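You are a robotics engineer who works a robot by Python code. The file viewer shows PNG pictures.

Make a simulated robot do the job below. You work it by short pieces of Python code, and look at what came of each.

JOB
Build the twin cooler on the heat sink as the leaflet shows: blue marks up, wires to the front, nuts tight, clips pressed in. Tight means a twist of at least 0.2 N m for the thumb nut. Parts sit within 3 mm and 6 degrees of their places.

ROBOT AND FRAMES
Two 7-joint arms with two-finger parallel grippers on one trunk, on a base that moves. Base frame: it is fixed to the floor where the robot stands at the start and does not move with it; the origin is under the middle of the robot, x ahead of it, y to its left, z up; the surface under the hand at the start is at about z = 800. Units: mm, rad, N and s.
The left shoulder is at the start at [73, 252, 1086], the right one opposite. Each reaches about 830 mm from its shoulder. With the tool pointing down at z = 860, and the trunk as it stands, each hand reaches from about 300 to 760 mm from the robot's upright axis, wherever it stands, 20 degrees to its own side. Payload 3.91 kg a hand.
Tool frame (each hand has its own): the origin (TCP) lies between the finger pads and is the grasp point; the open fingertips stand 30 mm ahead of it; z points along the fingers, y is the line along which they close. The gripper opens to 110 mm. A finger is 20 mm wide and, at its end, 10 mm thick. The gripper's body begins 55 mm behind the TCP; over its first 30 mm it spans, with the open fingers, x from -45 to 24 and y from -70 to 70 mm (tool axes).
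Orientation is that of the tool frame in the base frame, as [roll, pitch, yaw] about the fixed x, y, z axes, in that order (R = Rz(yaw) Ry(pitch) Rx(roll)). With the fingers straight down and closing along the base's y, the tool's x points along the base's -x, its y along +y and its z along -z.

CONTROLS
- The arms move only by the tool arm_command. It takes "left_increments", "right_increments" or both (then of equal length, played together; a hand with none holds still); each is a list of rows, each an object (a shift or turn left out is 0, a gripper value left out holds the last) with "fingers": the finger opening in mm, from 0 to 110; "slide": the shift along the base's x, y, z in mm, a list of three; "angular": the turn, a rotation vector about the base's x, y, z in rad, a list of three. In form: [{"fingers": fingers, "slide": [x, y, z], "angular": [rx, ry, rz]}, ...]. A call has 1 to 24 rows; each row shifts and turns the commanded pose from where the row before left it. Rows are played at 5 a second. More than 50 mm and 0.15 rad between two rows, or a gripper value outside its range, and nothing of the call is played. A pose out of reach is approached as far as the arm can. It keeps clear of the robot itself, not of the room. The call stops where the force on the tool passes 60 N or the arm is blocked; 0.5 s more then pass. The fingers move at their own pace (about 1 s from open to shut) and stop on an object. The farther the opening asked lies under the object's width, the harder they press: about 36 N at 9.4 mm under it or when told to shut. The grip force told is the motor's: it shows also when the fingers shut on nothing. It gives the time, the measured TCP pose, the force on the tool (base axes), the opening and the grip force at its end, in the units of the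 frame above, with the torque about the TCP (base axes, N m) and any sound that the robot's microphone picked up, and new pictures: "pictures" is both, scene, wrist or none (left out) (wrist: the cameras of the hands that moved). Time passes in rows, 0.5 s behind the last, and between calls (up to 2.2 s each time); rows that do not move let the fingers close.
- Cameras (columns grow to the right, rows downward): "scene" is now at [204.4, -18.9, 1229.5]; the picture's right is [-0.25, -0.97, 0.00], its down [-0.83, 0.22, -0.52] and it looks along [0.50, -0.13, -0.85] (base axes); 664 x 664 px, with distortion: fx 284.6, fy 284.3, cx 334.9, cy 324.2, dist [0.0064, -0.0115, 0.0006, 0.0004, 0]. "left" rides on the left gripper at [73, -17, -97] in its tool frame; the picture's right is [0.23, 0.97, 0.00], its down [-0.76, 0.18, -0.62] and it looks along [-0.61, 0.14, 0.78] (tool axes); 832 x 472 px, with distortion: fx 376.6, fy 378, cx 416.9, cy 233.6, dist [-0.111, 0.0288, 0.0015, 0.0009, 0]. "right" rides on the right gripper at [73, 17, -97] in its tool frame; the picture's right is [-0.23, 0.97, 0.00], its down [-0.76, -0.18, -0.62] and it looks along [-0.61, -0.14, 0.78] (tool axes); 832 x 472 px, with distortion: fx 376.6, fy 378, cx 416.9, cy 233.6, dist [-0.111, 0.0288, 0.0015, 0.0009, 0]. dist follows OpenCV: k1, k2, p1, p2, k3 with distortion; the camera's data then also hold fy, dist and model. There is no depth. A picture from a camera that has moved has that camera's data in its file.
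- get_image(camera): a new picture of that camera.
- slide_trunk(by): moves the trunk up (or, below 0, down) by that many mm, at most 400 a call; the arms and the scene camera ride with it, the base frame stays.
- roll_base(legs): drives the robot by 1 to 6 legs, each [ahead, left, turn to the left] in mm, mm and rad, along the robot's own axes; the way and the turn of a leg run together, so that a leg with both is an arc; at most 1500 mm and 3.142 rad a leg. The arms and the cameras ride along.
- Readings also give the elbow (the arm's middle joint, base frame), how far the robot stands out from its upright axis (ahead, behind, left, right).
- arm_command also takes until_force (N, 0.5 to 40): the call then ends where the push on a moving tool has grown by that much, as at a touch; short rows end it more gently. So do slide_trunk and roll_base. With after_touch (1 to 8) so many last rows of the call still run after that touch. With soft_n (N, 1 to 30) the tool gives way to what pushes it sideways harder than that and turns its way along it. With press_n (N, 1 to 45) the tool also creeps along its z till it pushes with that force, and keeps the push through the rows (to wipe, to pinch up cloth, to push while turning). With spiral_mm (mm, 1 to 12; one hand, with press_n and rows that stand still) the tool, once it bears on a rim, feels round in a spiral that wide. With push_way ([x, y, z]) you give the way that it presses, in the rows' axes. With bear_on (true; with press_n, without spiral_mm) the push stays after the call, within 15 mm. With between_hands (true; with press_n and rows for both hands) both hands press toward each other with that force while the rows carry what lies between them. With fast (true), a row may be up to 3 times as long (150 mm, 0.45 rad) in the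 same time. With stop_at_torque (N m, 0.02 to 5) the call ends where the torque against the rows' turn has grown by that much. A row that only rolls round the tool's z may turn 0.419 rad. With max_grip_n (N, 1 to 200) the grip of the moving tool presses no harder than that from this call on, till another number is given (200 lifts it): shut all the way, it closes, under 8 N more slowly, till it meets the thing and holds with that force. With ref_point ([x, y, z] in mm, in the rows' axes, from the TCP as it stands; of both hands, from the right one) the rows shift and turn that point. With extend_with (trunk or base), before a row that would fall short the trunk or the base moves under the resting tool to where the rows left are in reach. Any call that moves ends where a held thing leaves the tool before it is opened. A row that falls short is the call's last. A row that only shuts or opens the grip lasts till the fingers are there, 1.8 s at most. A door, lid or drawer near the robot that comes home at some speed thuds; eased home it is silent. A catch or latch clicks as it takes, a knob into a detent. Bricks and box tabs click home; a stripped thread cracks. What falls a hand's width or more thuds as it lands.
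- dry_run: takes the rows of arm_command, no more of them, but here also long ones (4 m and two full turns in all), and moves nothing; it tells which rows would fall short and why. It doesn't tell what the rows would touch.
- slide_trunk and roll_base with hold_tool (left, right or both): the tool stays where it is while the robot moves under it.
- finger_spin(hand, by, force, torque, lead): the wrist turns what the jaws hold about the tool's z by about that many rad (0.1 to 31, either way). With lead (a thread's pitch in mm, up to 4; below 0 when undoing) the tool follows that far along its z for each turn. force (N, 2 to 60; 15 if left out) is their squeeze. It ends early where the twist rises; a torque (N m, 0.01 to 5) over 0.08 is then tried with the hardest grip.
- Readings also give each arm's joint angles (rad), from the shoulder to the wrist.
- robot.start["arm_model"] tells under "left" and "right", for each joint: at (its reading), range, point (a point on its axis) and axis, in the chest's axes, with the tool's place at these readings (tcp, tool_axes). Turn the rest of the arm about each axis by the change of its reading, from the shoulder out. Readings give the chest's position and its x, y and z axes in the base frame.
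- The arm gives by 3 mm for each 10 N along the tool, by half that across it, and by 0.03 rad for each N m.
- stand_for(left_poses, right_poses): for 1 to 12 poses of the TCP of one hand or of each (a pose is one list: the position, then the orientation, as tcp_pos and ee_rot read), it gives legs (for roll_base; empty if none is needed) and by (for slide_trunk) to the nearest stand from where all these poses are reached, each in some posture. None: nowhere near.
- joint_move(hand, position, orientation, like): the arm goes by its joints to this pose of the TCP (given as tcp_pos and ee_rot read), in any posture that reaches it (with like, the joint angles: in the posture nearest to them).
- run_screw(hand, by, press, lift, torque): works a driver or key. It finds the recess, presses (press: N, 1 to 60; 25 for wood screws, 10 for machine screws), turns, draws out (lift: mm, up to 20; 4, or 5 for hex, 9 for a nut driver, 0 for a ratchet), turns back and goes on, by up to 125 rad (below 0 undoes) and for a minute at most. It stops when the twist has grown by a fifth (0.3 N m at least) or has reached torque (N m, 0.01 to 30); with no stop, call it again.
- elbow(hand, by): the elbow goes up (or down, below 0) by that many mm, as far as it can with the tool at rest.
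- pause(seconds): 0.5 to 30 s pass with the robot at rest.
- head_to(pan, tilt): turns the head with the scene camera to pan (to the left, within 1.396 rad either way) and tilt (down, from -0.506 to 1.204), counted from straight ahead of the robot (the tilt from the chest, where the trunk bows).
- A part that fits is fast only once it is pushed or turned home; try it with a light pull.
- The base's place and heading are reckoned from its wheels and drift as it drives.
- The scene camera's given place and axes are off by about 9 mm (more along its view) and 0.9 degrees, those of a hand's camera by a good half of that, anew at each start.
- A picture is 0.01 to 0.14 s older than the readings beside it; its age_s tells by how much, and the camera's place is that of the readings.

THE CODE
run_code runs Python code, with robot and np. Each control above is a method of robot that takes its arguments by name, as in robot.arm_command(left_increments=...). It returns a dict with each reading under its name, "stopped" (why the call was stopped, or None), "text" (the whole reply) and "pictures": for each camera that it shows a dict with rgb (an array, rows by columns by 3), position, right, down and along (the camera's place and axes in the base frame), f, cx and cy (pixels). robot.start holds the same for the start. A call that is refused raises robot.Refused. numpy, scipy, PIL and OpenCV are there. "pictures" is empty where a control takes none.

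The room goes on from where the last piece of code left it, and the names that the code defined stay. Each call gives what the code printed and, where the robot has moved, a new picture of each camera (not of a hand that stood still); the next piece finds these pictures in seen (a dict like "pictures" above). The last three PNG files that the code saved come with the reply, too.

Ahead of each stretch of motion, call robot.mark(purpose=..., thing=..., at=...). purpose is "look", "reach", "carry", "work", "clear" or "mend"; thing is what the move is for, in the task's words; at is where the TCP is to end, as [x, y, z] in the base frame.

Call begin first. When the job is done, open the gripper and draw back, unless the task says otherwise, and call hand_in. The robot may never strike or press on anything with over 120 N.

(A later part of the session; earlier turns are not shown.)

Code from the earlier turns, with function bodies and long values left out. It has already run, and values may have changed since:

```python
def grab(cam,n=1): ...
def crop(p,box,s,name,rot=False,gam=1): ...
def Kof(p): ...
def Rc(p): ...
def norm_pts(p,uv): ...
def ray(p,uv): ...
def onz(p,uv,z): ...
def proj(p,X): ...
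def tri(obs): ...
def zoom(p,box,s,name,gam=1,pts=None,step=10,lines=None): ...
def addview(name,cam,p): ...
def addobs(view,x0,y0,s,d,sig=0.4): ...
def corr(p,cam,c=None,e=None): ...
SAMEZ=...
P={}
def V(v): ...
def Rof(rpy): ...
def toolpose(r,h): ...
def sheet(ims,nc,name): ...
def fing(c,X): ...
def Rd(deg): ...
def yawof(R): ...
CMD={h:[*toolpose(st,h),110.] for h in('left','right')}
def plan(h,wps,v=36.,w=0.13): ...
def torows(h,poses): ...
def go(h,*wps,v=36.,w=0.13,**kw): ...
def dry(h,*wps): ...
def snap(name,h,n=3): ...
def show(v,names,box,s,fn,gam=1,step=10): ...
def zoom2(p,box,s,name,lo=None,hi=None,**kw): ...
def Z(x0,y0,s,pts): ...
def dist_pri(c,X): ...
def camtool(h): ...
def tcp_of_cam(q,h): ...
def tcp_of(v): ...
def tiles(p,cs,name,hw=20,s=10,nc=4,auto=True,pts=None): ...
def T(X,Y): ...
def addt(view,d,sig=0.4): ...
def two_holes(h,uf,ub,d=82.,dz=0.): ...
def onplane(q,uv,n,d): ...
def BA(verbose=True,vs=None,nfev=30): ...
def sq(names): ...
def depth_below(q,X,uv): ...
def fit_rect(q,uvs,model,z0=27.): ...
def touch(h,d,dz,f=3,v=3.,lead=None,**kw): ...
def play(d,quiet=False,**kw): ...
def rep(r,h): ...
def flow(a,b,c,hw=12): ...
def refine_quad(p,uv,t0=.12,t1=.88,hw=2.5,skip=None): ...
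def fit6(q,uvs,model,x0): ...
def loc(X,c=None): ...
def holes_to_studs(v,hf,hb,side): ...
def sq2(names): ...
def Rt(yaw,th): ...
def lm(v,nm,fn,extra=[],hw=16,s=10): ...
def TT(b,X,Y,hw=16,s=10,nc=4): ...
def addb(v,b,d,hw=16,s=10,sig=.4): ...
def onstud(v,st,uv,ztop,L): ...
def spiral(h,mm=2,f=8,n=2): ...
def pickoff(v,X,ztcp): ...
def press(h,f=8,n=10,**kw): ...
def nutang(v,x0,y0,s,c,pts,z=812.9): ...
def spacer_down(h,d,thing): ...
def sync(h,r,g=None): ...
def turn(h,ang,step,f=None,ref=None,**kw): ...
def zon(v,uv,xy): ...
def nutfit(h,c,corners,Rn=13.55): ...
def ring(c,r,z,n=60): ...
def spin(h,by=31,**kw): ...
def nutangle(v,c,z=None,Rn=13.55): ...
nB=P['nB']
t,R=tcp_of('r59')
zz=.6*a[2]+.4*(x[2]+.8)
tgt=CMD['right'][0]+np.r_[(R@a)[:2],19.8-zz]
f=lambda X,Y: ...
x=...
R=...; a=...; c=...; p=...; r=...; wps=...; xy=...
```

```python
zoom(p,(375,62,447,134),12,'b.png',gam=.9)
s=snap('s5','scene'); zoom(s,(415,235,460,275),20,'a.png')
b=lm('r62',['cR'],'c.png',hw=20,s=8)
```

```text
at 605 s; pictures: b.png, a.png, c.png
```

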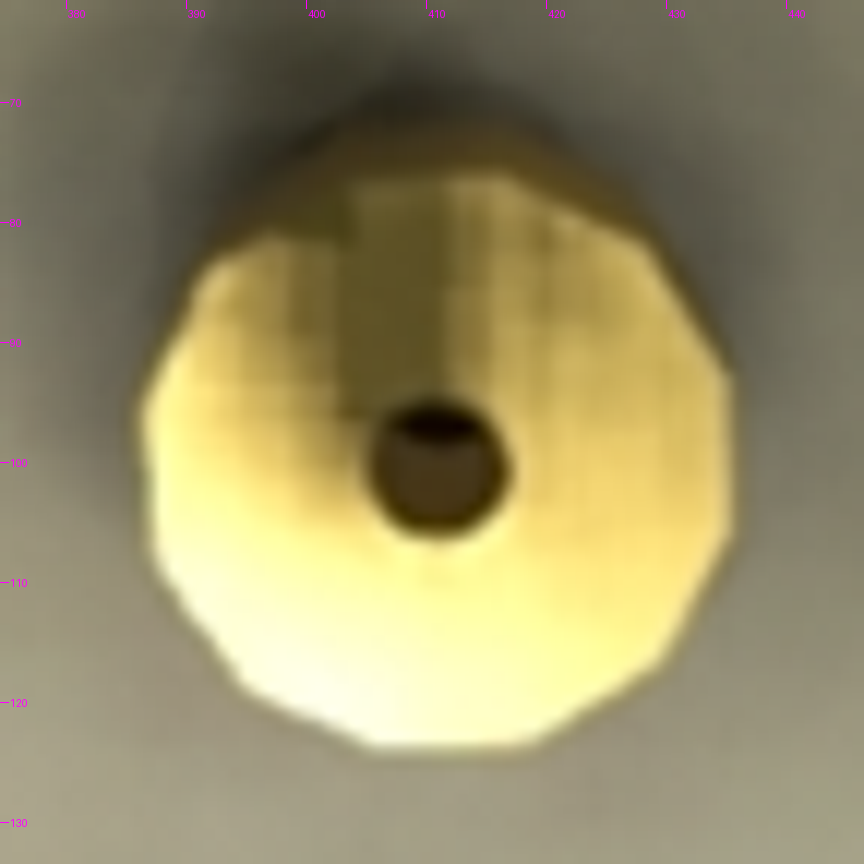

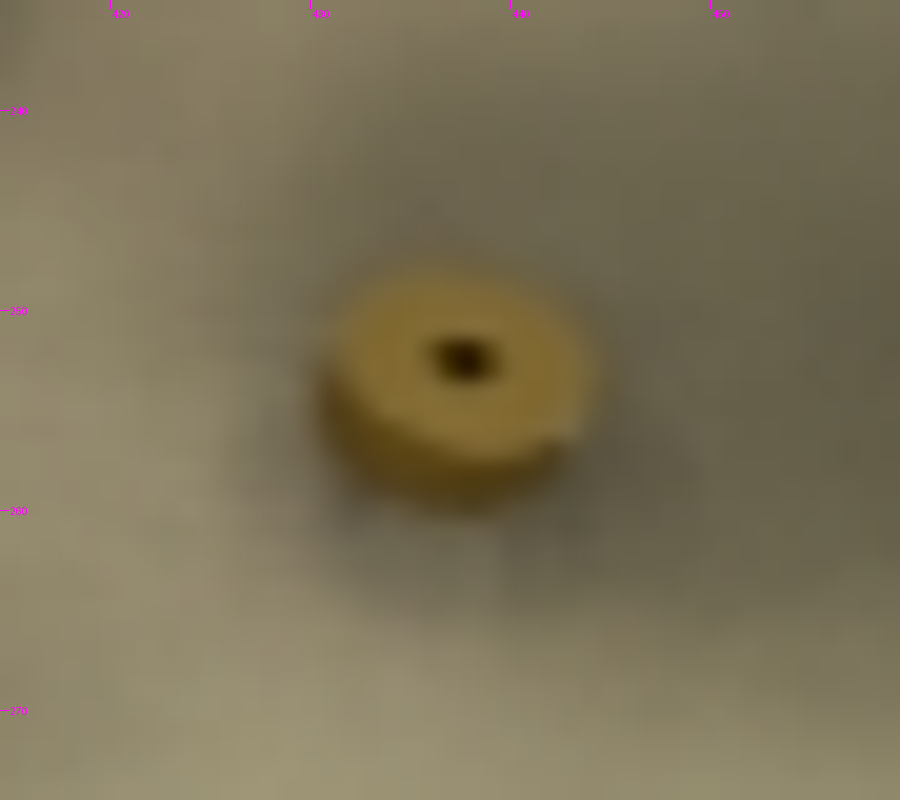

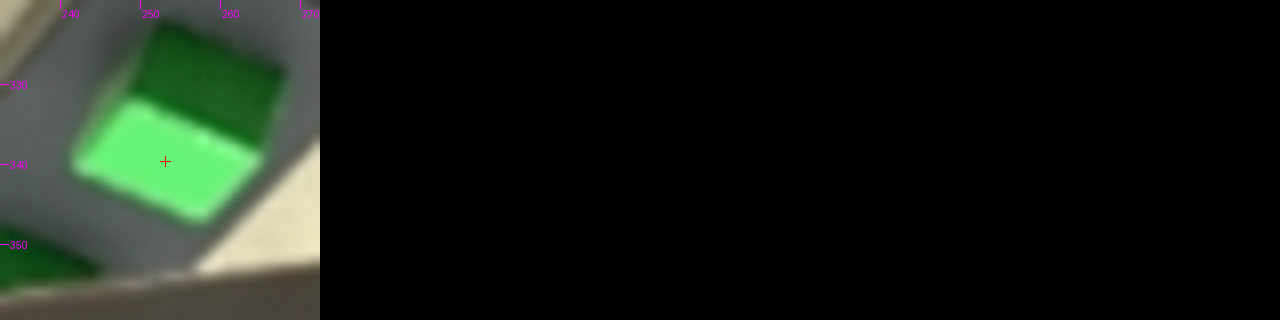

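```python
addb('r62',b,{'cR':(168,161)},20,8); BA(False)
pts=[(502,172),(645,245),(733,378),(735,538),(665,663),(535,748),(368,752),(243,690),(152,560),(137,412),(205,265)]
aN=nutang('r62',375,62,12,(440,468),pts)
X=onz(V('r62'),(375+440/12-.5,62+468/12-.5),812.9); P['nE']=X
print(onz(V('r62'),(262,115),835),onz(V('r62'),(281,90),802))
y=aN+15; y+=30*np.round((138.5-y)/30); print(y)
robot.mark(purpose='mend',thing='fourth thumb nut (slipped out)',at=[float(X[0]),float(X[1]),832.5])
r=go('right',([X[0],X[1],888],Rd(y),42),([X[0],X[1],864],),v=22)
p=snap('r63','right')
zoom(p,(365,120,455,205),10,'b.png',gam=.8,pts=proj(V('r63'),np.array([X])))
```

```text
cost 268.4 rms 0.31 big: [('l0', 'sC', array([-0.6, -1.3])), ('l12', 'tFL', array([0.8, 1.4])), ('l12', 'pFL', array([1.3, 0.3])), ('l13', 'tFL', array([0. , 1.3])), ('r4', 'sC', array([1.4, 0.4])), ('r8', 'B1b', array([1.4, 0. ])), ('r8', 'B1c', array([-1.3,  0.9])), ('r10', 'sB', array([0.3, 1.9])), ('r10', 'mBR', array([-1.4,  0.1])), ('r16', 'nB', array([-1.3,  0.8]))] GP [ 0.84  9.8  29.41] [0.11 0.07 0.46] fing rms 0.58
left mount [ 71.04 -11.7  -97.59] [ 0.33 -0.34  0.24] sd [0.13 0.28 0.32]
right mount [ 81.51  21.39 -99.5 ] [-0.47  0.37 -0.12] sd [0.14 0.3  0.36]
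[ 560.04 -358.82  812.9 ] [23.6 23.4 23.  21.9 23.9 23.6 21.2 24.2 23.3 24.6 23.7] [13.5 13.5 13.7 13.8 13.8 14.  14.  14.  13.8 13.8 13.8] corner 23.32412847833717
[ 621.47 -316.89  835.  ] [ 622.28 -318.64  802.  ]
128.32412847833717
[606.4] right pos [ 558.5 -358.9  862.1] cmd-err [-1.54 -0.08 -1.9 ] yaw 128.43 tilt [ 0.25 -0.17] F [0.5, 0.7, 0.2] T [-0.02, 0.02, 0.02] w 42.1 gf 0.0
    ["right joints allow a turn about the tool's z of: [4.712, -1.222]"]
r63 mount [ 72.99  16.27 -98.76] [-0.06  0.1   0.04]
at 606 s; pictures: scene, right, b.png
```

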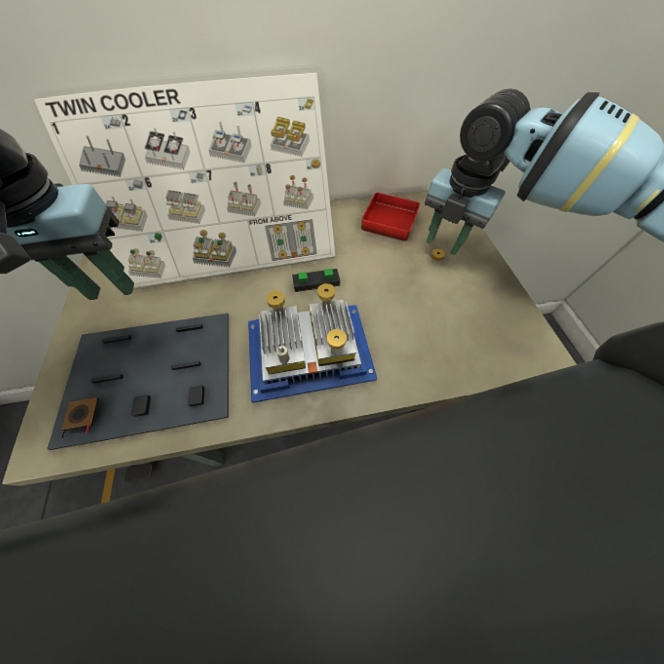

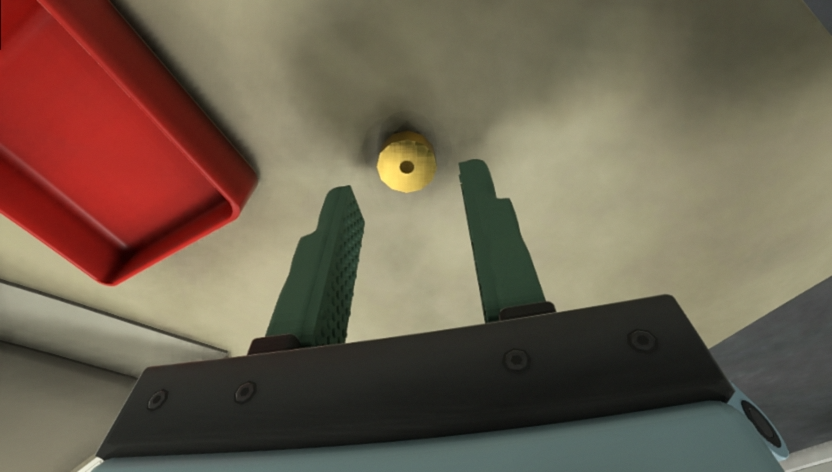

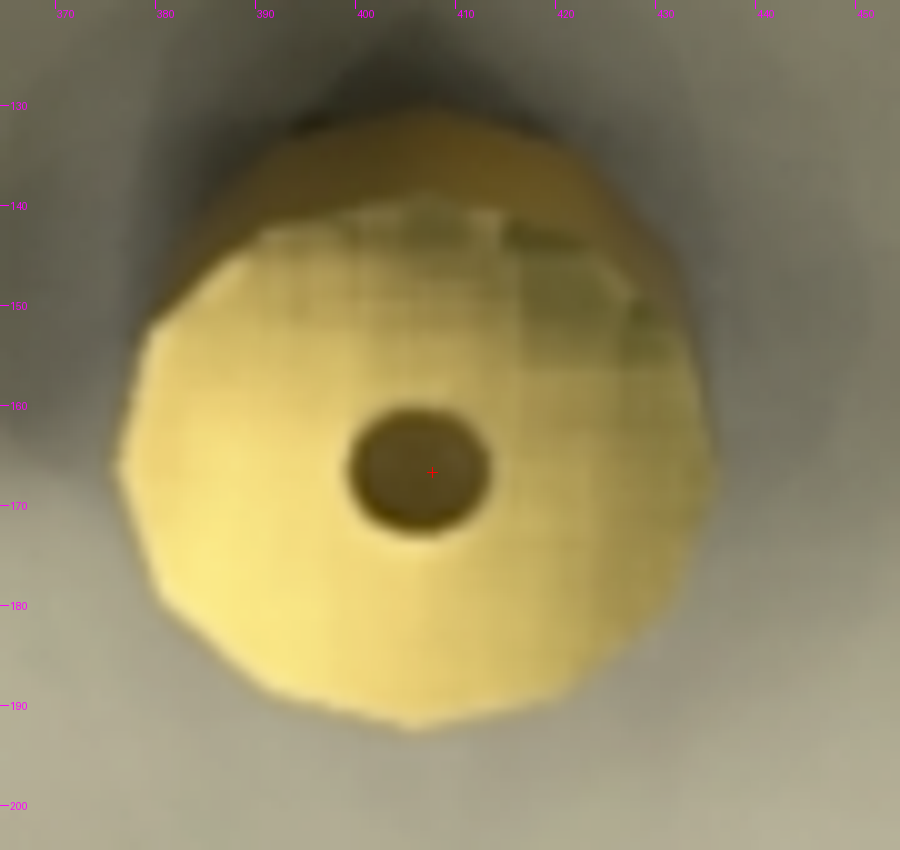

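```python
f=lambda X,Y:(365+X/10-.5,120+Y/10-.5)
x=nutfit('right',f(419,472),[f(*u) for u in [(425,190),(262,232),(150,330),(115,467),(160,600),(265,692),(415,732),(562,698),(720,475)]])
addobs('r63',365,120,10,{'nE':(419,472)}); addobs('r62',375,62,12,{'nE':(440,468)})
for g in SAMEZ:
    if 'nA' in g: g.append('nE')
BA(['nE'])
t,R=tcp_of('r63'); a=R.T@(P['nE']-t); print(a)
zz=.6*a[2]+.4*(x[2]+.8); a=onz(camtool('right'),f(419,472),zz); print(a)
tgt=CMD['right'][0]+np.r_[(R@a)[:2],19.6-zz]; print(tgt)
r=go('right',(tgt,None,38),v=16)
p=snap('r64','right'); print(tcp_of('r64')[0])
zoom(p,(360,150,460,250),9,'b.png',gam=.7,pts=proj(camtool('right'),np.array([[0,0,20.]])))
```

```text
nut in tool [ 1.87 -0.92 48.98] corner angle 14.4 rms 0.22
cost 268.6 rms 0.31 big: [('l0', 'sC', array([-0.6, -1.4])), ('l12', 'tFL', array([0.8, 1.4])), ('l12', 'pFL', array([1.2, 0.3])), ('l13', 'tFL', array([0. , 1.3])), ('r4', 'sC', array([1.4, 0.4])), ('r8', 'B1b', array([1.4, 0. ])), ('r8', 'B1c', array([-1.3,  0.9])), ('r10', 'sB', array([0.3, 1.9])), ('r10', 'mBR', array([-1.4,  0.1])), ('r16', 'nB', array([-1.3,  0.8]))] GP [ 0.84  9.8  29.4 ] [0.11 0.07 0.46] fing rms 0.57
left mount [ 71.03 -11.71 -97.6 ] [ 0.33 -0.34  0.24] sd [0.13 0.28 0.32]
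right mount [ 81.5   21.38 -99.5 ] [-0.47  0.38 -0.12] sd [0.14 0.3  0.36]
nE [ 560.16 -358.73  812.86] [0.48 0.61 0.44]
[ 1.02 -1.1  50.58]
[ 1.19 -1.07 50.26]
[ 561.85 -359.34  833.34]
[607.9] right pos [ 560.4 -359.7  833.7] cmd-err [-1.45 -0.36  0.36] yaw 128.38 tilt [-0.   -0.15] F [0.6, 0.8, 0.0] T [0.02, -0.01, 0.02] w 37.9 gf 0.0
    ["right joints allow a turn about the tool's z of: [4.712, -1.222]"]
r64 mount [ 73.57  15.91 -97.43] [0.04 0.08 0.02]
[ 561.46 -359.13  833.74]
at 608 s; pictures: scene, right, b.png
```

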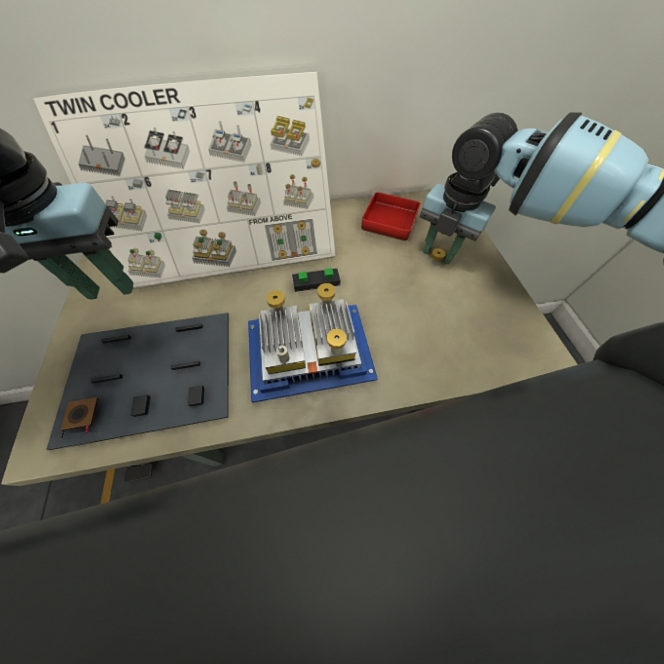

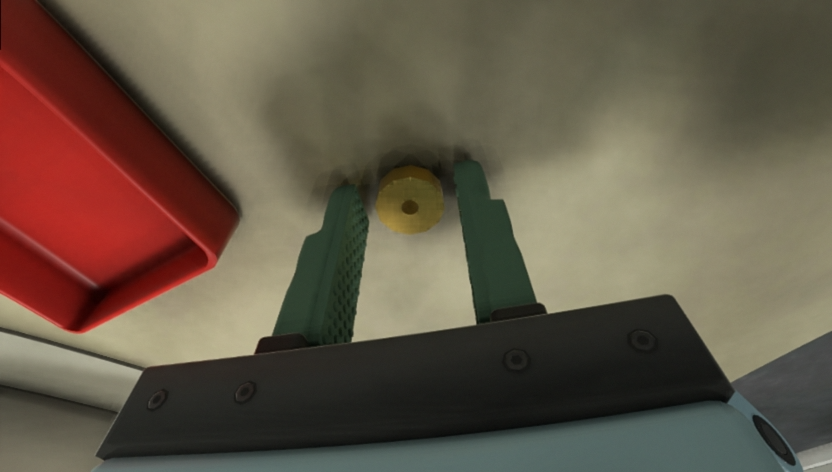

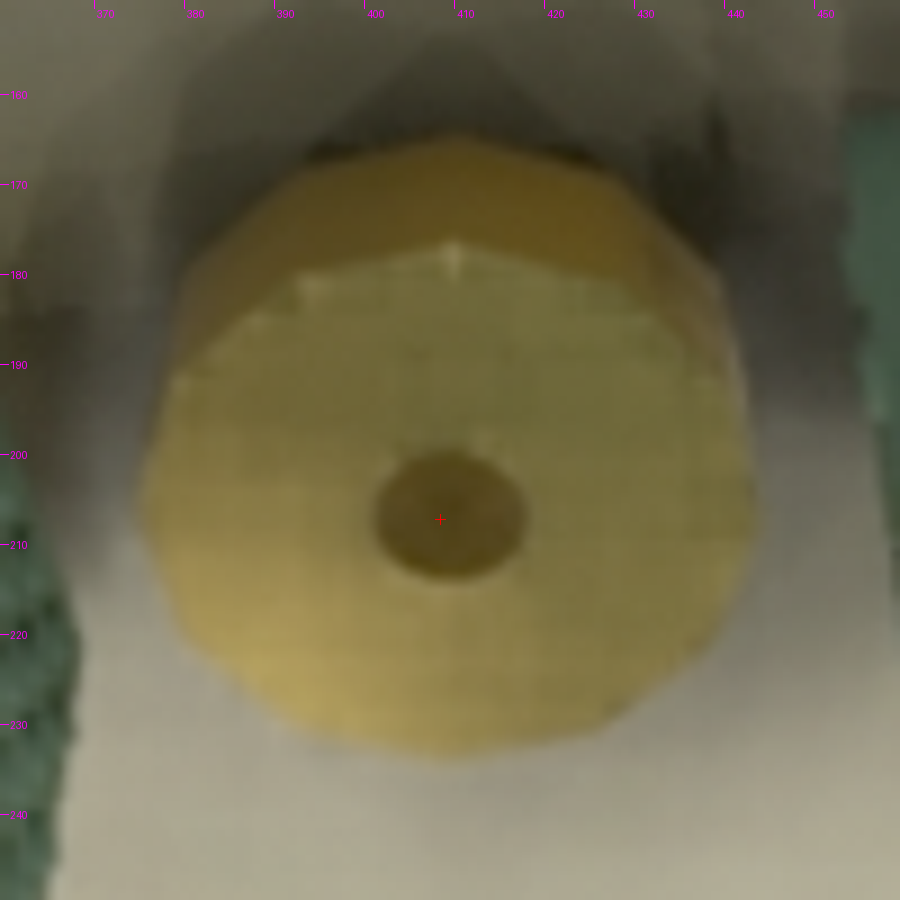

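```python
f=lambda X,Y:(360+X/9-.5,150+Y/9-.5)
r=go('right',(None,None,14))
p=snap('r65','right')
if 23<r['right_gripper_width']<27:
    zt=20.2; a=onz(camtool('right'),f(442,517),zt); print(a)
    st=P['tFL']; R=Rd(250); xy=(st-R@np.array([a[0],a[1],0]))[:2]+[0,.8]
    robot.mark(purpose='carry',thing='fourth thumb nut',at=[float(st[0]),float(st[1]),928])
    c=CMD['right'][0]
    wps=[([c[0]-5,c[1]+4,862],Rd(133)),([505,-285,925],Rd(170)),([445,-170,962],Rd(207)),([xy[0]+4,xy[1]-12,967],Rd(246)),([*xy,959],R),([*xy,942],)]
    dry('right',*wps)
    r=go('right',*wps,v=30,w=.14)
    p=snap('r66','right'); print(r['right_elbow'])
    show('r66',['tFL','tFR','tBR','tBL','scBL','scBR','scFL','scFR','cL','cR','pBR','pBL','pFR','pFL','mBR','oR'],(0,0,832,472),1.5,'a.png',step=50)
    zoom(p,(360,140,460,250),9,'b.png',gam=.8,pts=proj(camtool('right'),np.array([[0,0,20.]])))
```

```text
[608.5] right pos [ 560.5 -359.4  833.7] cmd-err [-1.35 -0.06  0.36] yaw 128.38 tilt [-0.   -0.15] F [0.0, -0.7, -1.4] T [-0.02, 0.01, 0.02] w 24.7 gf 36.0
    ["right joints allow a turn about the tool's z of: [4.712, -1.222]"]
r65 mount [ 73.64  15.97 -97.43] [0.02 0.08 0.02]
[-0.    0.07 20.2 ]
every row is in reach
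[610.4] right pos [ 504.4 -286.4  922.4] cmd-err [ 124.48 -279.77  -19.6 ] yaw 169.17 tilt [ 0.03 -0.16] F [-0.2, 0.4, -0.8] T [0.0, -0.01, 0.01] w 13.7 gf 0.1
    ["right joints allow a turn about the tool's z of: [5.061, -0.873]", 'stopped in row 8 (right hand): the held thing left the tool; the commanded pose is now the measured one']
r66 mount [ 74.11  17.25 -96.78] [0.04 0.1  0.02]
[289.4, -504.9, 1069.9]
at 610 s; pictures: scene, right, a.png, b.png
```

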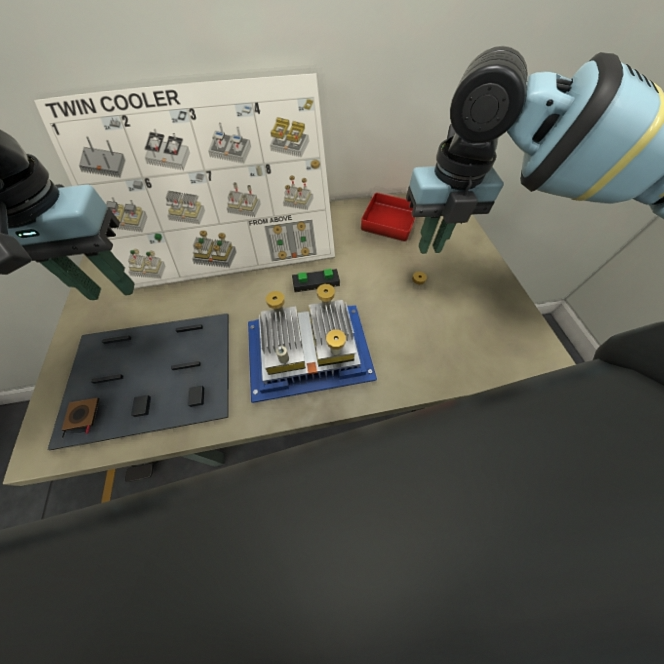

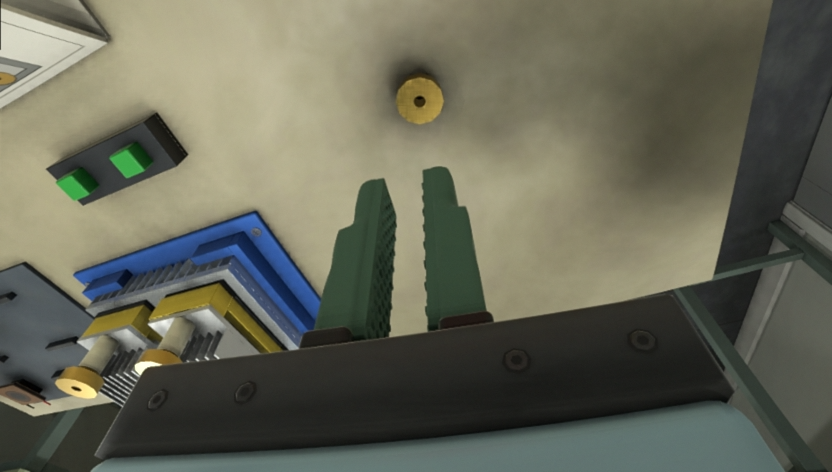

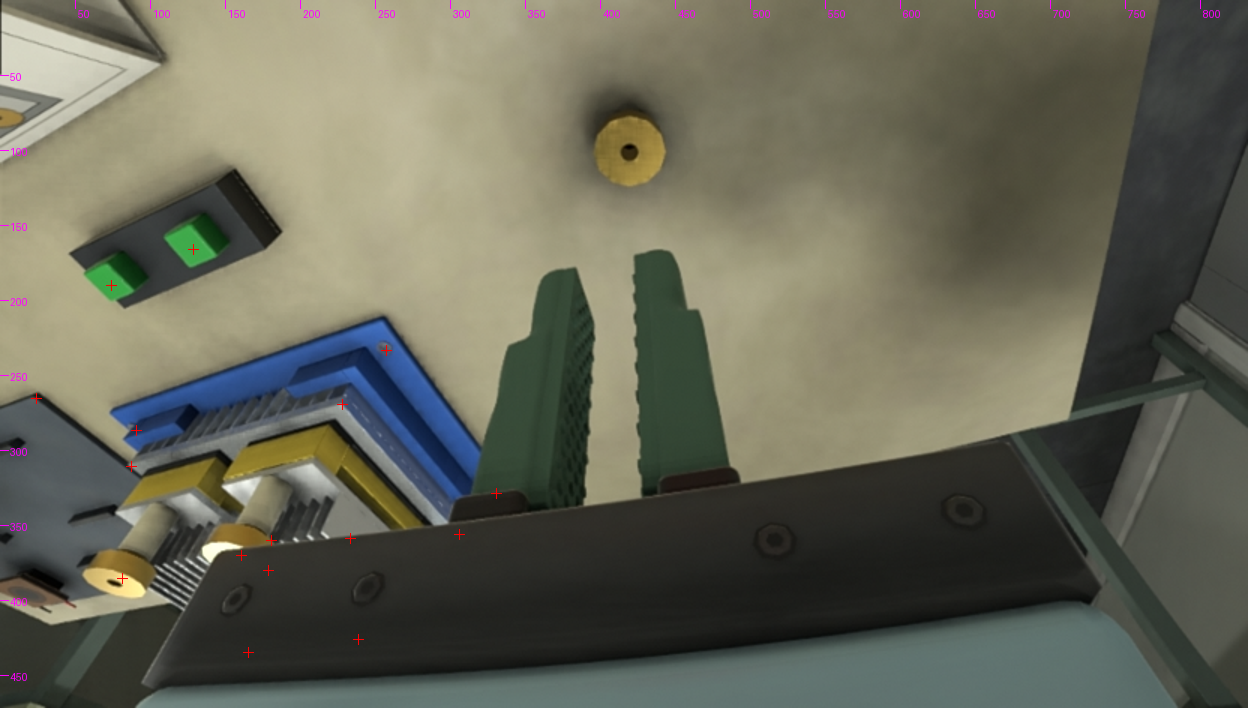

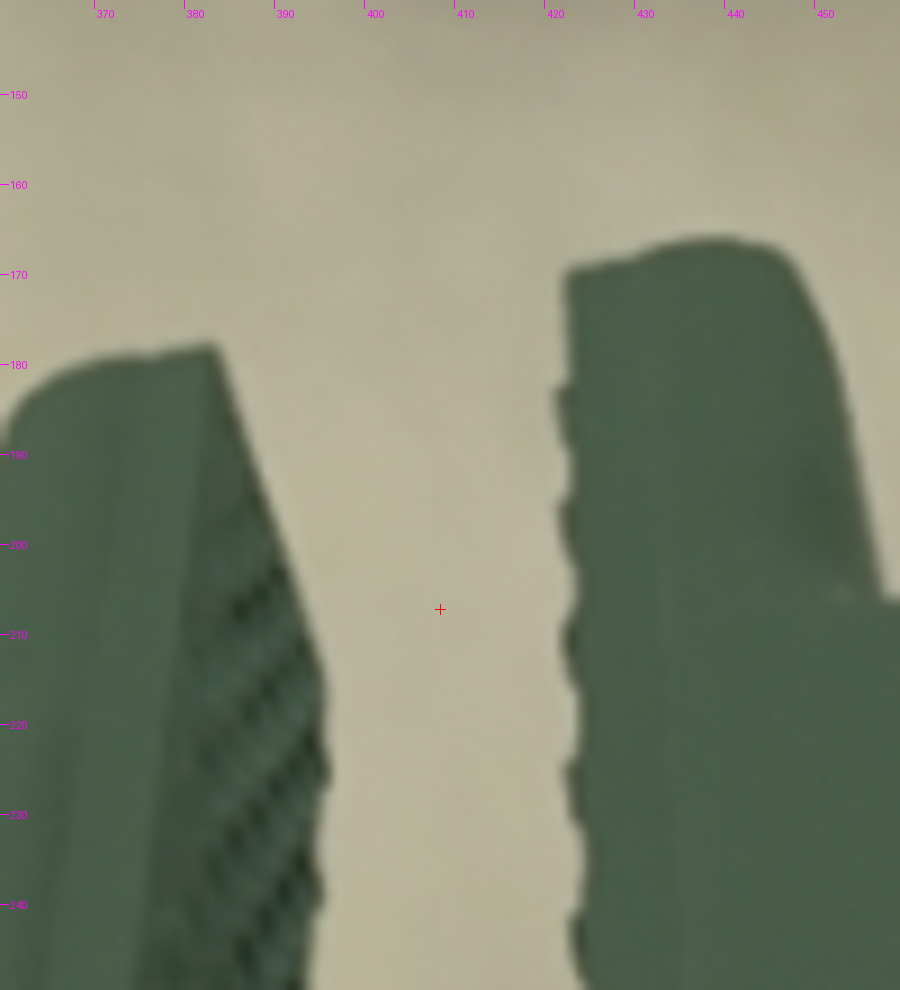

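```python
print(r['text'][-900:])
zoom(p,(383,64,455,136),12,'b.png',gam=.9)
b=lm('r66',['cR','cL','scBR','mBR'],'c.png',hw=20,s=8)
zoom(p,(35,255,235,415),6,'a.png',gam=.9)
```

```text
r_width: 31.9
left_finger_force: 0.1
left_joint angles: [2.093, 0.714, -1.347, 1.836, -1.518, 1.778, -2.094]
left_elbow: [342.4, 446.6, 1089.5]
right_tcp_pos: [504.4, -286.4, 922.4]
right_ee_rot: [3.139, -0.001, -0.189]
right_force: [-0.2, 0.4, -0.8]
right_ft_torque: [0.0, -0.01, 0.01]
right_gripper_width: 13.7
right_finger_force: 0.1
right_joint angles: [1.977, 0.942, -1.335, 1.852, 1.534, -1.721, -2.056]
right_elbow: [289.4, -504.9, 1069.9]
right joints allow a turn about the tool's z of: [5.061, -0.873]
trunk travel left (down, up): [-354.0, 161.0]
robot x, y, heading: [-3.5, -1.1, 0.0]
stands out: [600.0, 305.0, 518.0, 578.0]
chest position: [55.5, -1.1, 1099.8]
chest axes: [[0.8615, 0.0004, -0.5077], [0.0001, 1.0, 0.0009], [0.5077, -0.0008, 0.8615]]
head pan, tilt: [-0.255, 1.023]
stopped in row 8 (right hand): the held thing left the tool; the commanded pose is now the measured one
at 610 s; pictures: b.png, c.png, a.png
```

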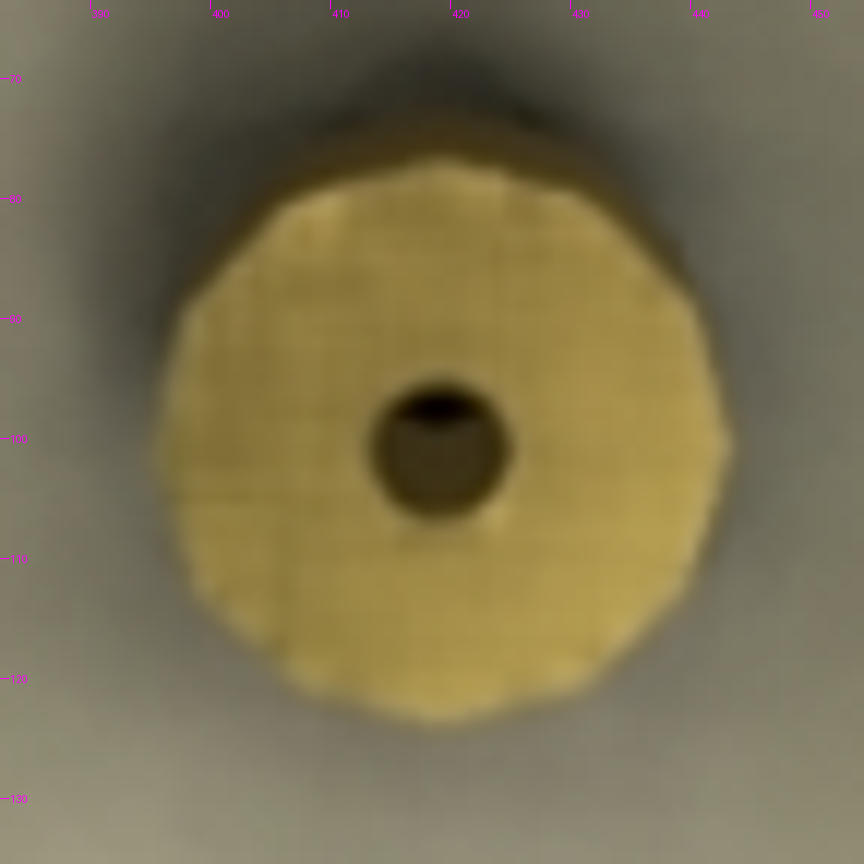

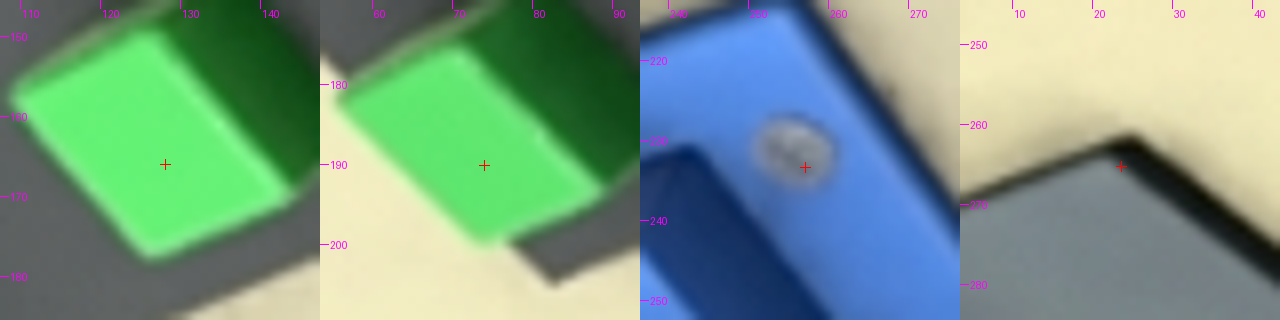

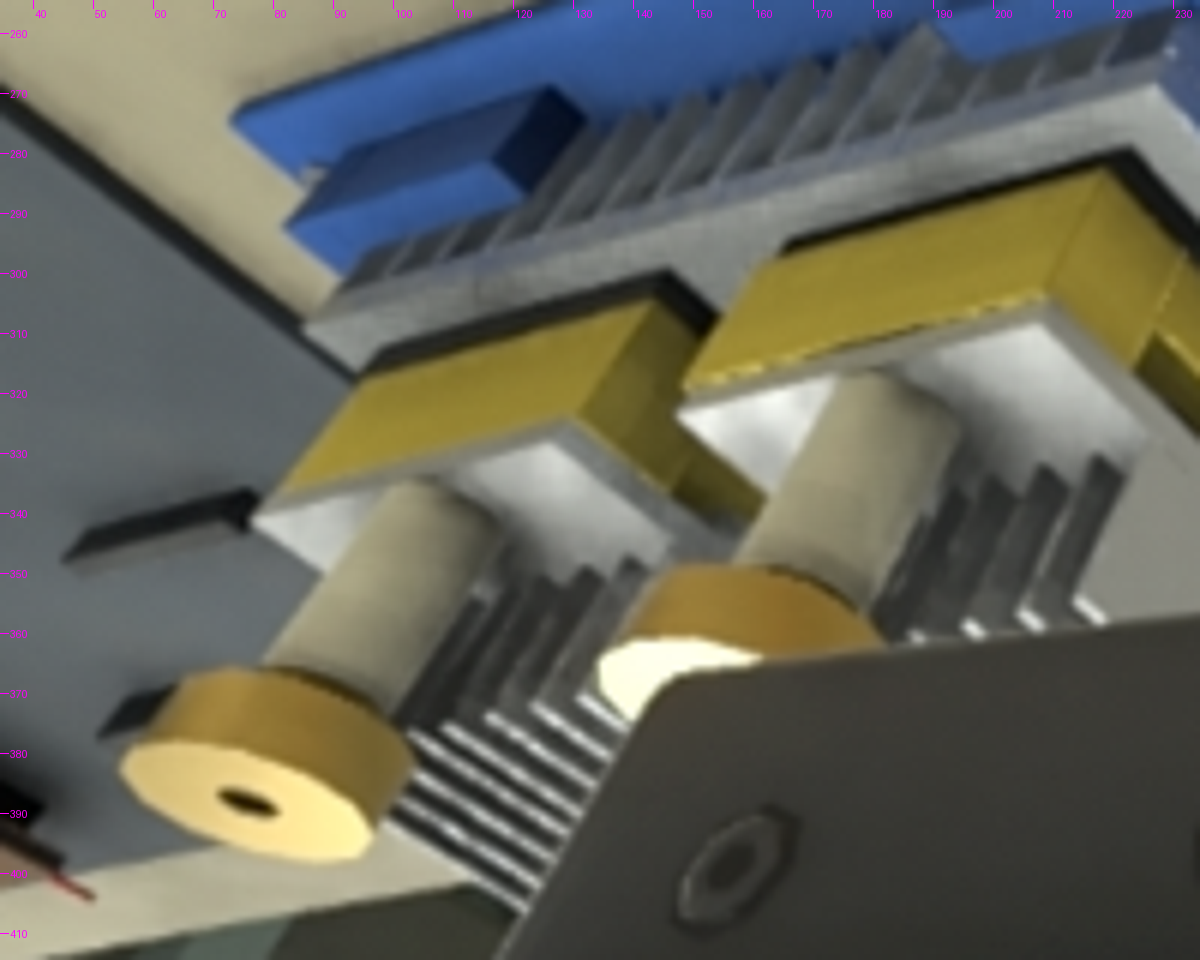

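```python
addb('r66',b,{'cR':(151,149),'cL':(470,146),'scBR':(794,153),'mBR':(1113,154)},20,8,sig=.6); BA(False)
pts=[(440,156),(582,196),(694,300),(735,445),(690,590),(585,692),(442,728),(297,692),(195,595),(150,455),(186,310),(290,200)]
aN=nutang('r66',383,64,12,(440,451),pts)
X=onz(V('r66'),(383+440/12-.5,64+451/12-.5),812.9); P['nF']=X
addobs('r66',383,64,12,{'nF':(440,451)})
for g in SAMEZ:
    if 'nA' in g: g.append('nF')
y=aN+15; y+=30*np.round((172-y)/30); print(y)
robot.mark(purpose='mend',thing='fourth thumb nut (slipped out)',at=[float(X[0]),float(X[1]),831.5])
r=go('right',([X[0]+.7,X[1],888],Rd(y),42),([X[0]+.7,X[1],864],),v=22)
p=snap('r67','right')
zoom(p,(365,120,455,205),10,'b.png',gam=.8,pts=proj(V('r67'),np.array([X])))
b=lm('r67',['cR','cL','scBR','mBR'],'c.png',hw=20,s=8)
```

```text
cost 270.2 rms 0.31 big: [('l0', 'sC', array([-0.6, -1.4])), ('l12', 'tFL', array([0.8, 1.4])), ('l12', 'pFL', array([1.2, 0.3])), ('l13', 'tFL', array([0. , 1.3])), ('r4', 'sC', array([1.4, 0.4])), ('r8', 'B1b', array([1.4, 0. ])), ('r8', 'B1c', array([-1.3,  0.9])), ('r10', 'sB', array([0.3, 1.9])), ('r10', 'mBR', array([-1.4,  0.1])), ('r16', 'nB', array([-1.2,  0.8]))] GP [ 0.82  9.8  29.34] [0.11 0.07 0.46] fing rms 0.57
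left mount [ 71.   -11.71 -97.59] [ 0.32 -0.34  0.23] sd [0.13 0.28 0.32]
right mount [ 81.47  21.38 -99.48] [-0.48  0.38 -0.12] sd [0.14 0.3  0.35]
[ 511.25 -295.7   812.9 ] [6.6 8.1 7.8 7.6 6.8 7.  7.  6.4 7.3 6.9 6.6 6.7] [13.7 13.5 13.7 13.8 13.8 13.9 13.8 13.7 13.6 13.6 13.5 13.6] corner 7.042712886874988
172.042712886875
[611.7] right pos [ 510.8 -294.4  862.9] cmd-err [-1.15  1.3  -1.1 ] yaw 172.09 tilt [-0.27 -0.29] F [0.5, -0.5, -0.1] T [-0.01, -0.03, -0.01] w 41.9 gf 0.0
    ["right joints allow a turn about the tool's z of: [5.061, -0.873]"]
r67 mount [ 73.54  17.43 -97.2 ] [0.06 0.2  0.02]
at 612 s; pictures: scene, right, b.png, c.png
```

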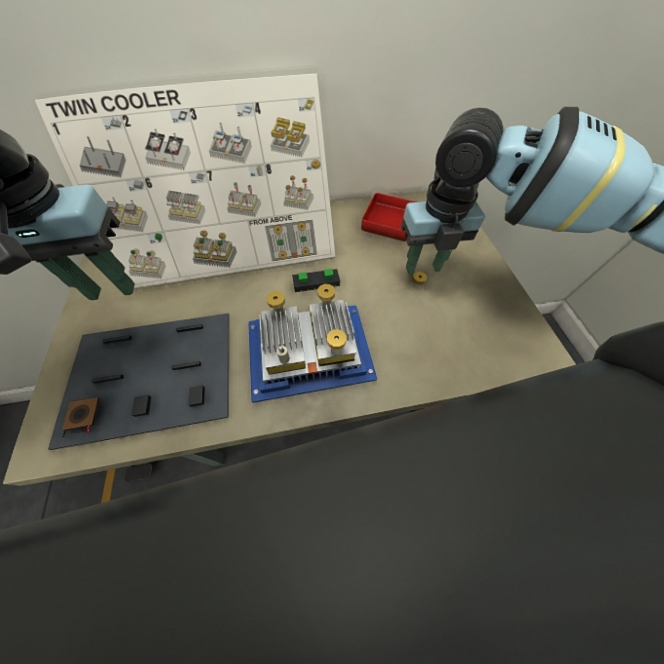

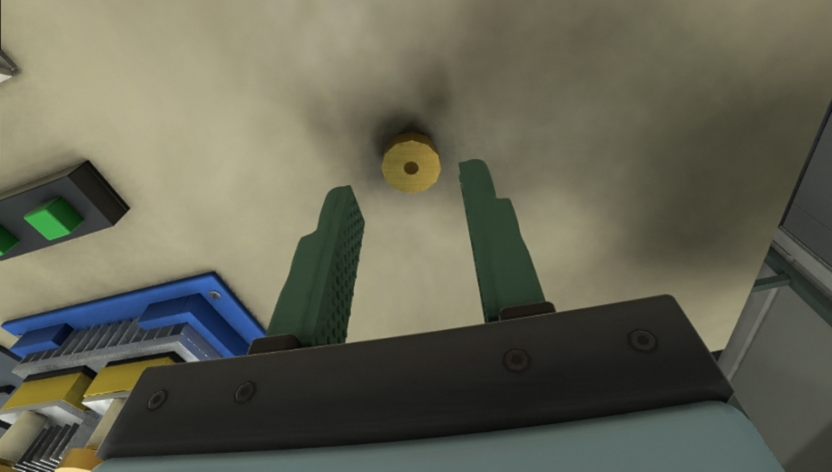

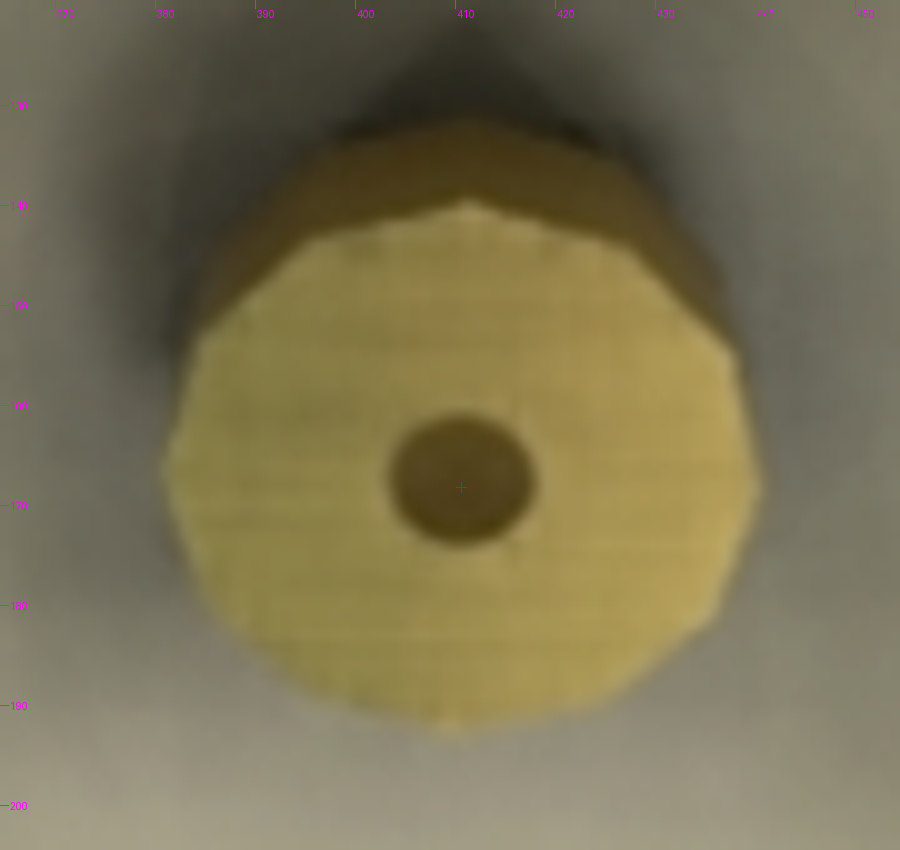

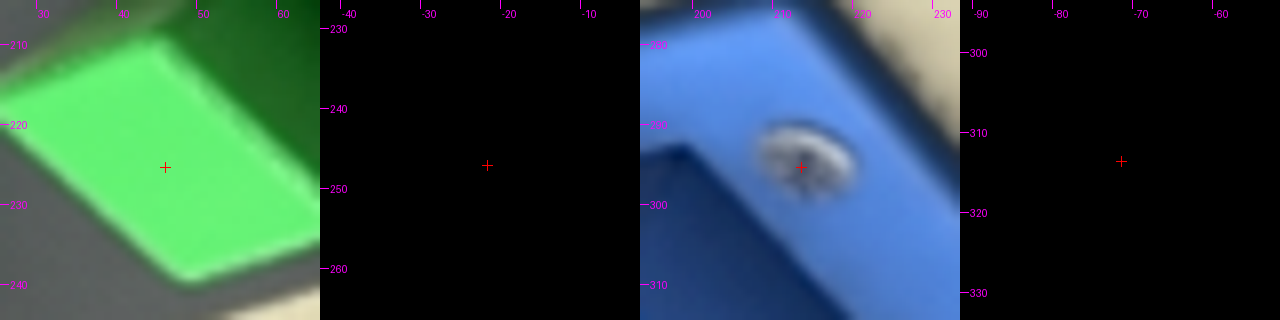

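```python
f=lambda X,Y:(365+X/10-.5,120+Y/10-.5)
x=nutfit('right',f(463,481),[f(*u) for u in [(470,198),(630,245),(737,355),(766,488),(717,617),(605,707),(457,738),(305,695),(160,472),(198,340),(310,238)]])
addobs('r67',365,120,10,{'nF':(463,481)}); addb('r67',b,{'cR':(171,162),'scBR':(805,165)},20,8,sig=.7)
BA(['nF'])
t,R=tcp_of('r67'); a=R.T@(P['nF']-t); print(a)
zz=.6*a[2]+.4*(x[2]+.8); a=onz(camtool('right'),f(463,481),zz); print(a)
tgt=CMD['right'][0]+np.r_[(R@a)[:2],18.4-zz]; print(tgt)
r=go('right',(tgt,None,38),v=16)
r=go('right',(None,None,0),max_grip_n=200)
p=snap('r68','right'); print(tcp_of('r68')[0])
zoom(p,(360,150,460,250),9,'b.png',gam=.7,pts=proj(camtool('right'),np.array([[0,0,18.4]])))
```

```text
nut in tool [ 1.    0.94 48.88] corner angle 14.8 rms 0.23
cost 270.4 rms 0.31 big: [('l0', 'sC', array([-0.6, -1.4])), ('l12', 'tFL', array([0.8, 1.4])), ('l12', 'pFL', array([1.2, 0.3])), ('l13', 'tFL', array([0. , 1.3])), ('r4', 'sC', array([1.4, 0.4])), ('r8', 'B1b', array([1.4, 0. ])), ('r8', 'B1c', array([-1.3,  0.9])), ('r10', 'sB', array([0.3, 1.9])), ('r10', 'mBR', array([-1.4,  0.1])), ('r16', 'nB', array([-1.2,  0.8]))] GP [ 0.82  9.8  29.34] [0.11 0.07 0.46] fing rms 0.57
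left mount [ 71.   -11.71 -97.59] [ 0.33 -0.34  0.23] sd [0.13 0.28 0.32]
right mount [ 81.46  21.38 -99.49] [-0.48  0.38 -0.12] sd [0.14 0.3  0.35]
nF [ 511.31 -295.65  812.86] [0.37 0.44 0.44]
[ 0.39  0.79 49.96]
[ 0.47  0.8  49.85]
[ 512.25 -296.77  832.55]
[612.5] right pos [ 512.2 -296.2  833.7] cmd-err [-0.05  0.57  1.15] yaw 172.09 tilt [-0.27 -0.29] F [0.5, 0.3, 0.5] T [-0.01, 0.02, -0.01] w 38.0 gf 0.1
    ["right joints allow a turn about the tool's z of: [5.236, -0.698]"]
[613.3] right pos [ 512.1 -296.2  833.8] cmd-err [-0.15  0.57  1.25] yaw 172.09 tilt [-0.27 -0.29] F [-0.5, -0.8, -0.4] T [-0.04, 0.0, -0.01] w 24.9 gf 36.3
    ["right joints allow a turn about the tool's z of: [5.236, -0.698]"]
r68 mount [ 72.16  17.62 -95.39] [ 0.1   0.09 -0.04]
[ 510.84 -296.55  831.81]
at 613 s; pictures: scene, right, b.png
```

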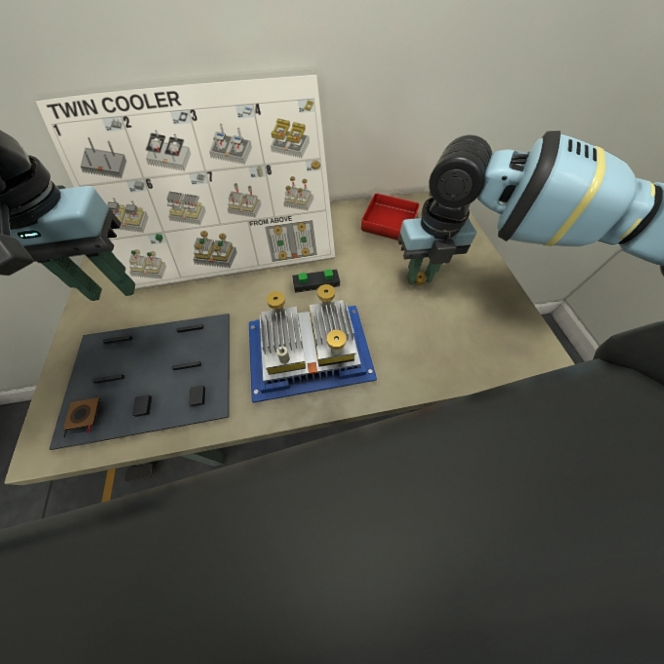

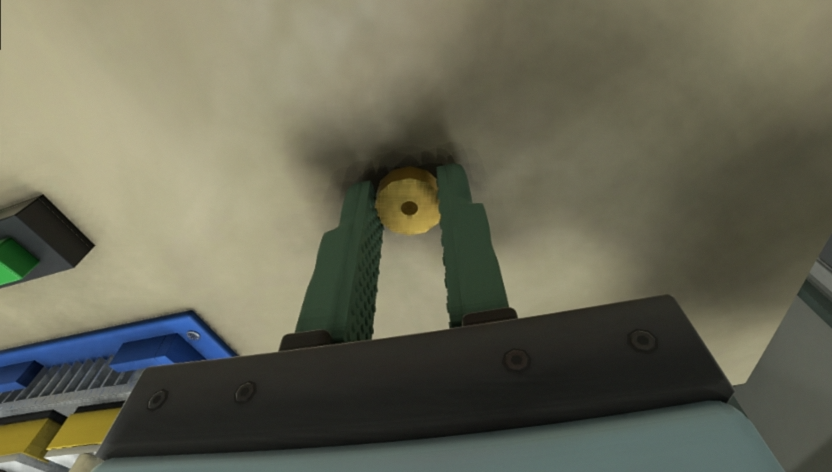

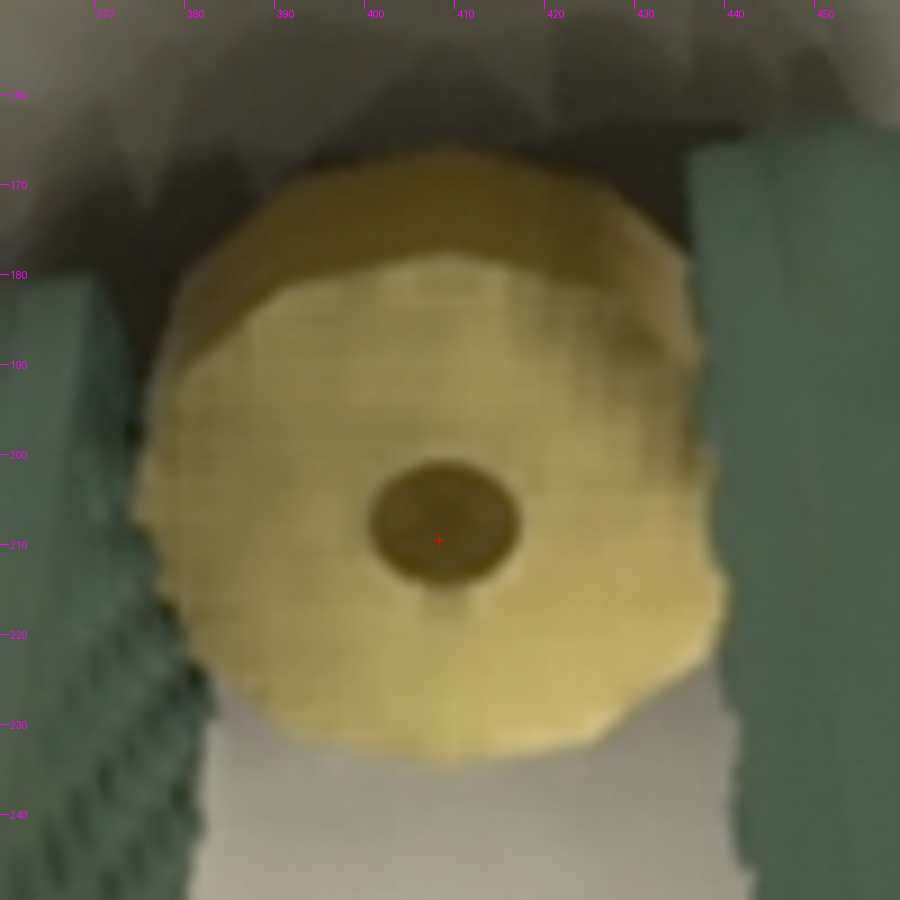

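```python
f=lambda X,Y:(360+X/9-.5,150+Y/9-.5)
zt=19.3; a=onz(camtool('right'),f(445,524),zt); print(a)
st=P['tFL']; R=Rd(250); xy=(st-R@np.array([a[0],a[1],0]))[:2]+[0,.8]
robot.mark(purpose='carry',thing='fourth thumb nut',at=[float(st[0]),float(st[1]),928])
c=CMD['right'][0]
wps=[([c[0]-4,c[1]+3,848],Rd(175)),([450,-250,856],Rd(215)),([425,-215,942],Rd(238)),([xy[0]+8,xy[1]-45,962],Rd(250)),([*xy,958],R),([*xy,941],)]
dry('right',*wps)
r=go('right',*wps,v=20,w=.09)
p=snap('r69','right'); print(r['right_elbow'])
show('r69',['tFL','tFR','tBR','tBL','scBL','scBR','scFL','scFR','cL','cR','pBR','pBL','pFR','pFL','mBR','oR'],(0,0,832,472),1.5,'a.png',step=50)
zoom(p,(360,140,460,250),9,'b.png',gam=.8,pts=proj(camtool('right'),np.array([[0,0,20.]])))
```

```text
[ 0.17  0.27 19.3 ]
every row is in reach
[619.3] right pos [378.3  -5.4 940.7] cmd-err [-1.42  1.33 -0.3 ] yaw -109.64 tilt [ 0.17 -0.12] F [0.1, 0.4, -1.1] T [0.04, -0.01, 0.01] w 24.9 gf 36.2
    ["right joints allow a turn about the tool's z of: [5.585, -0.349]"]
r69 mount [ 70.93  17.9  -97.11] [0.02 0.14 0.01]
[400.4, -311.5, 1081.1]
at 619 s; pictures: scene, right, a.png, b.png
```

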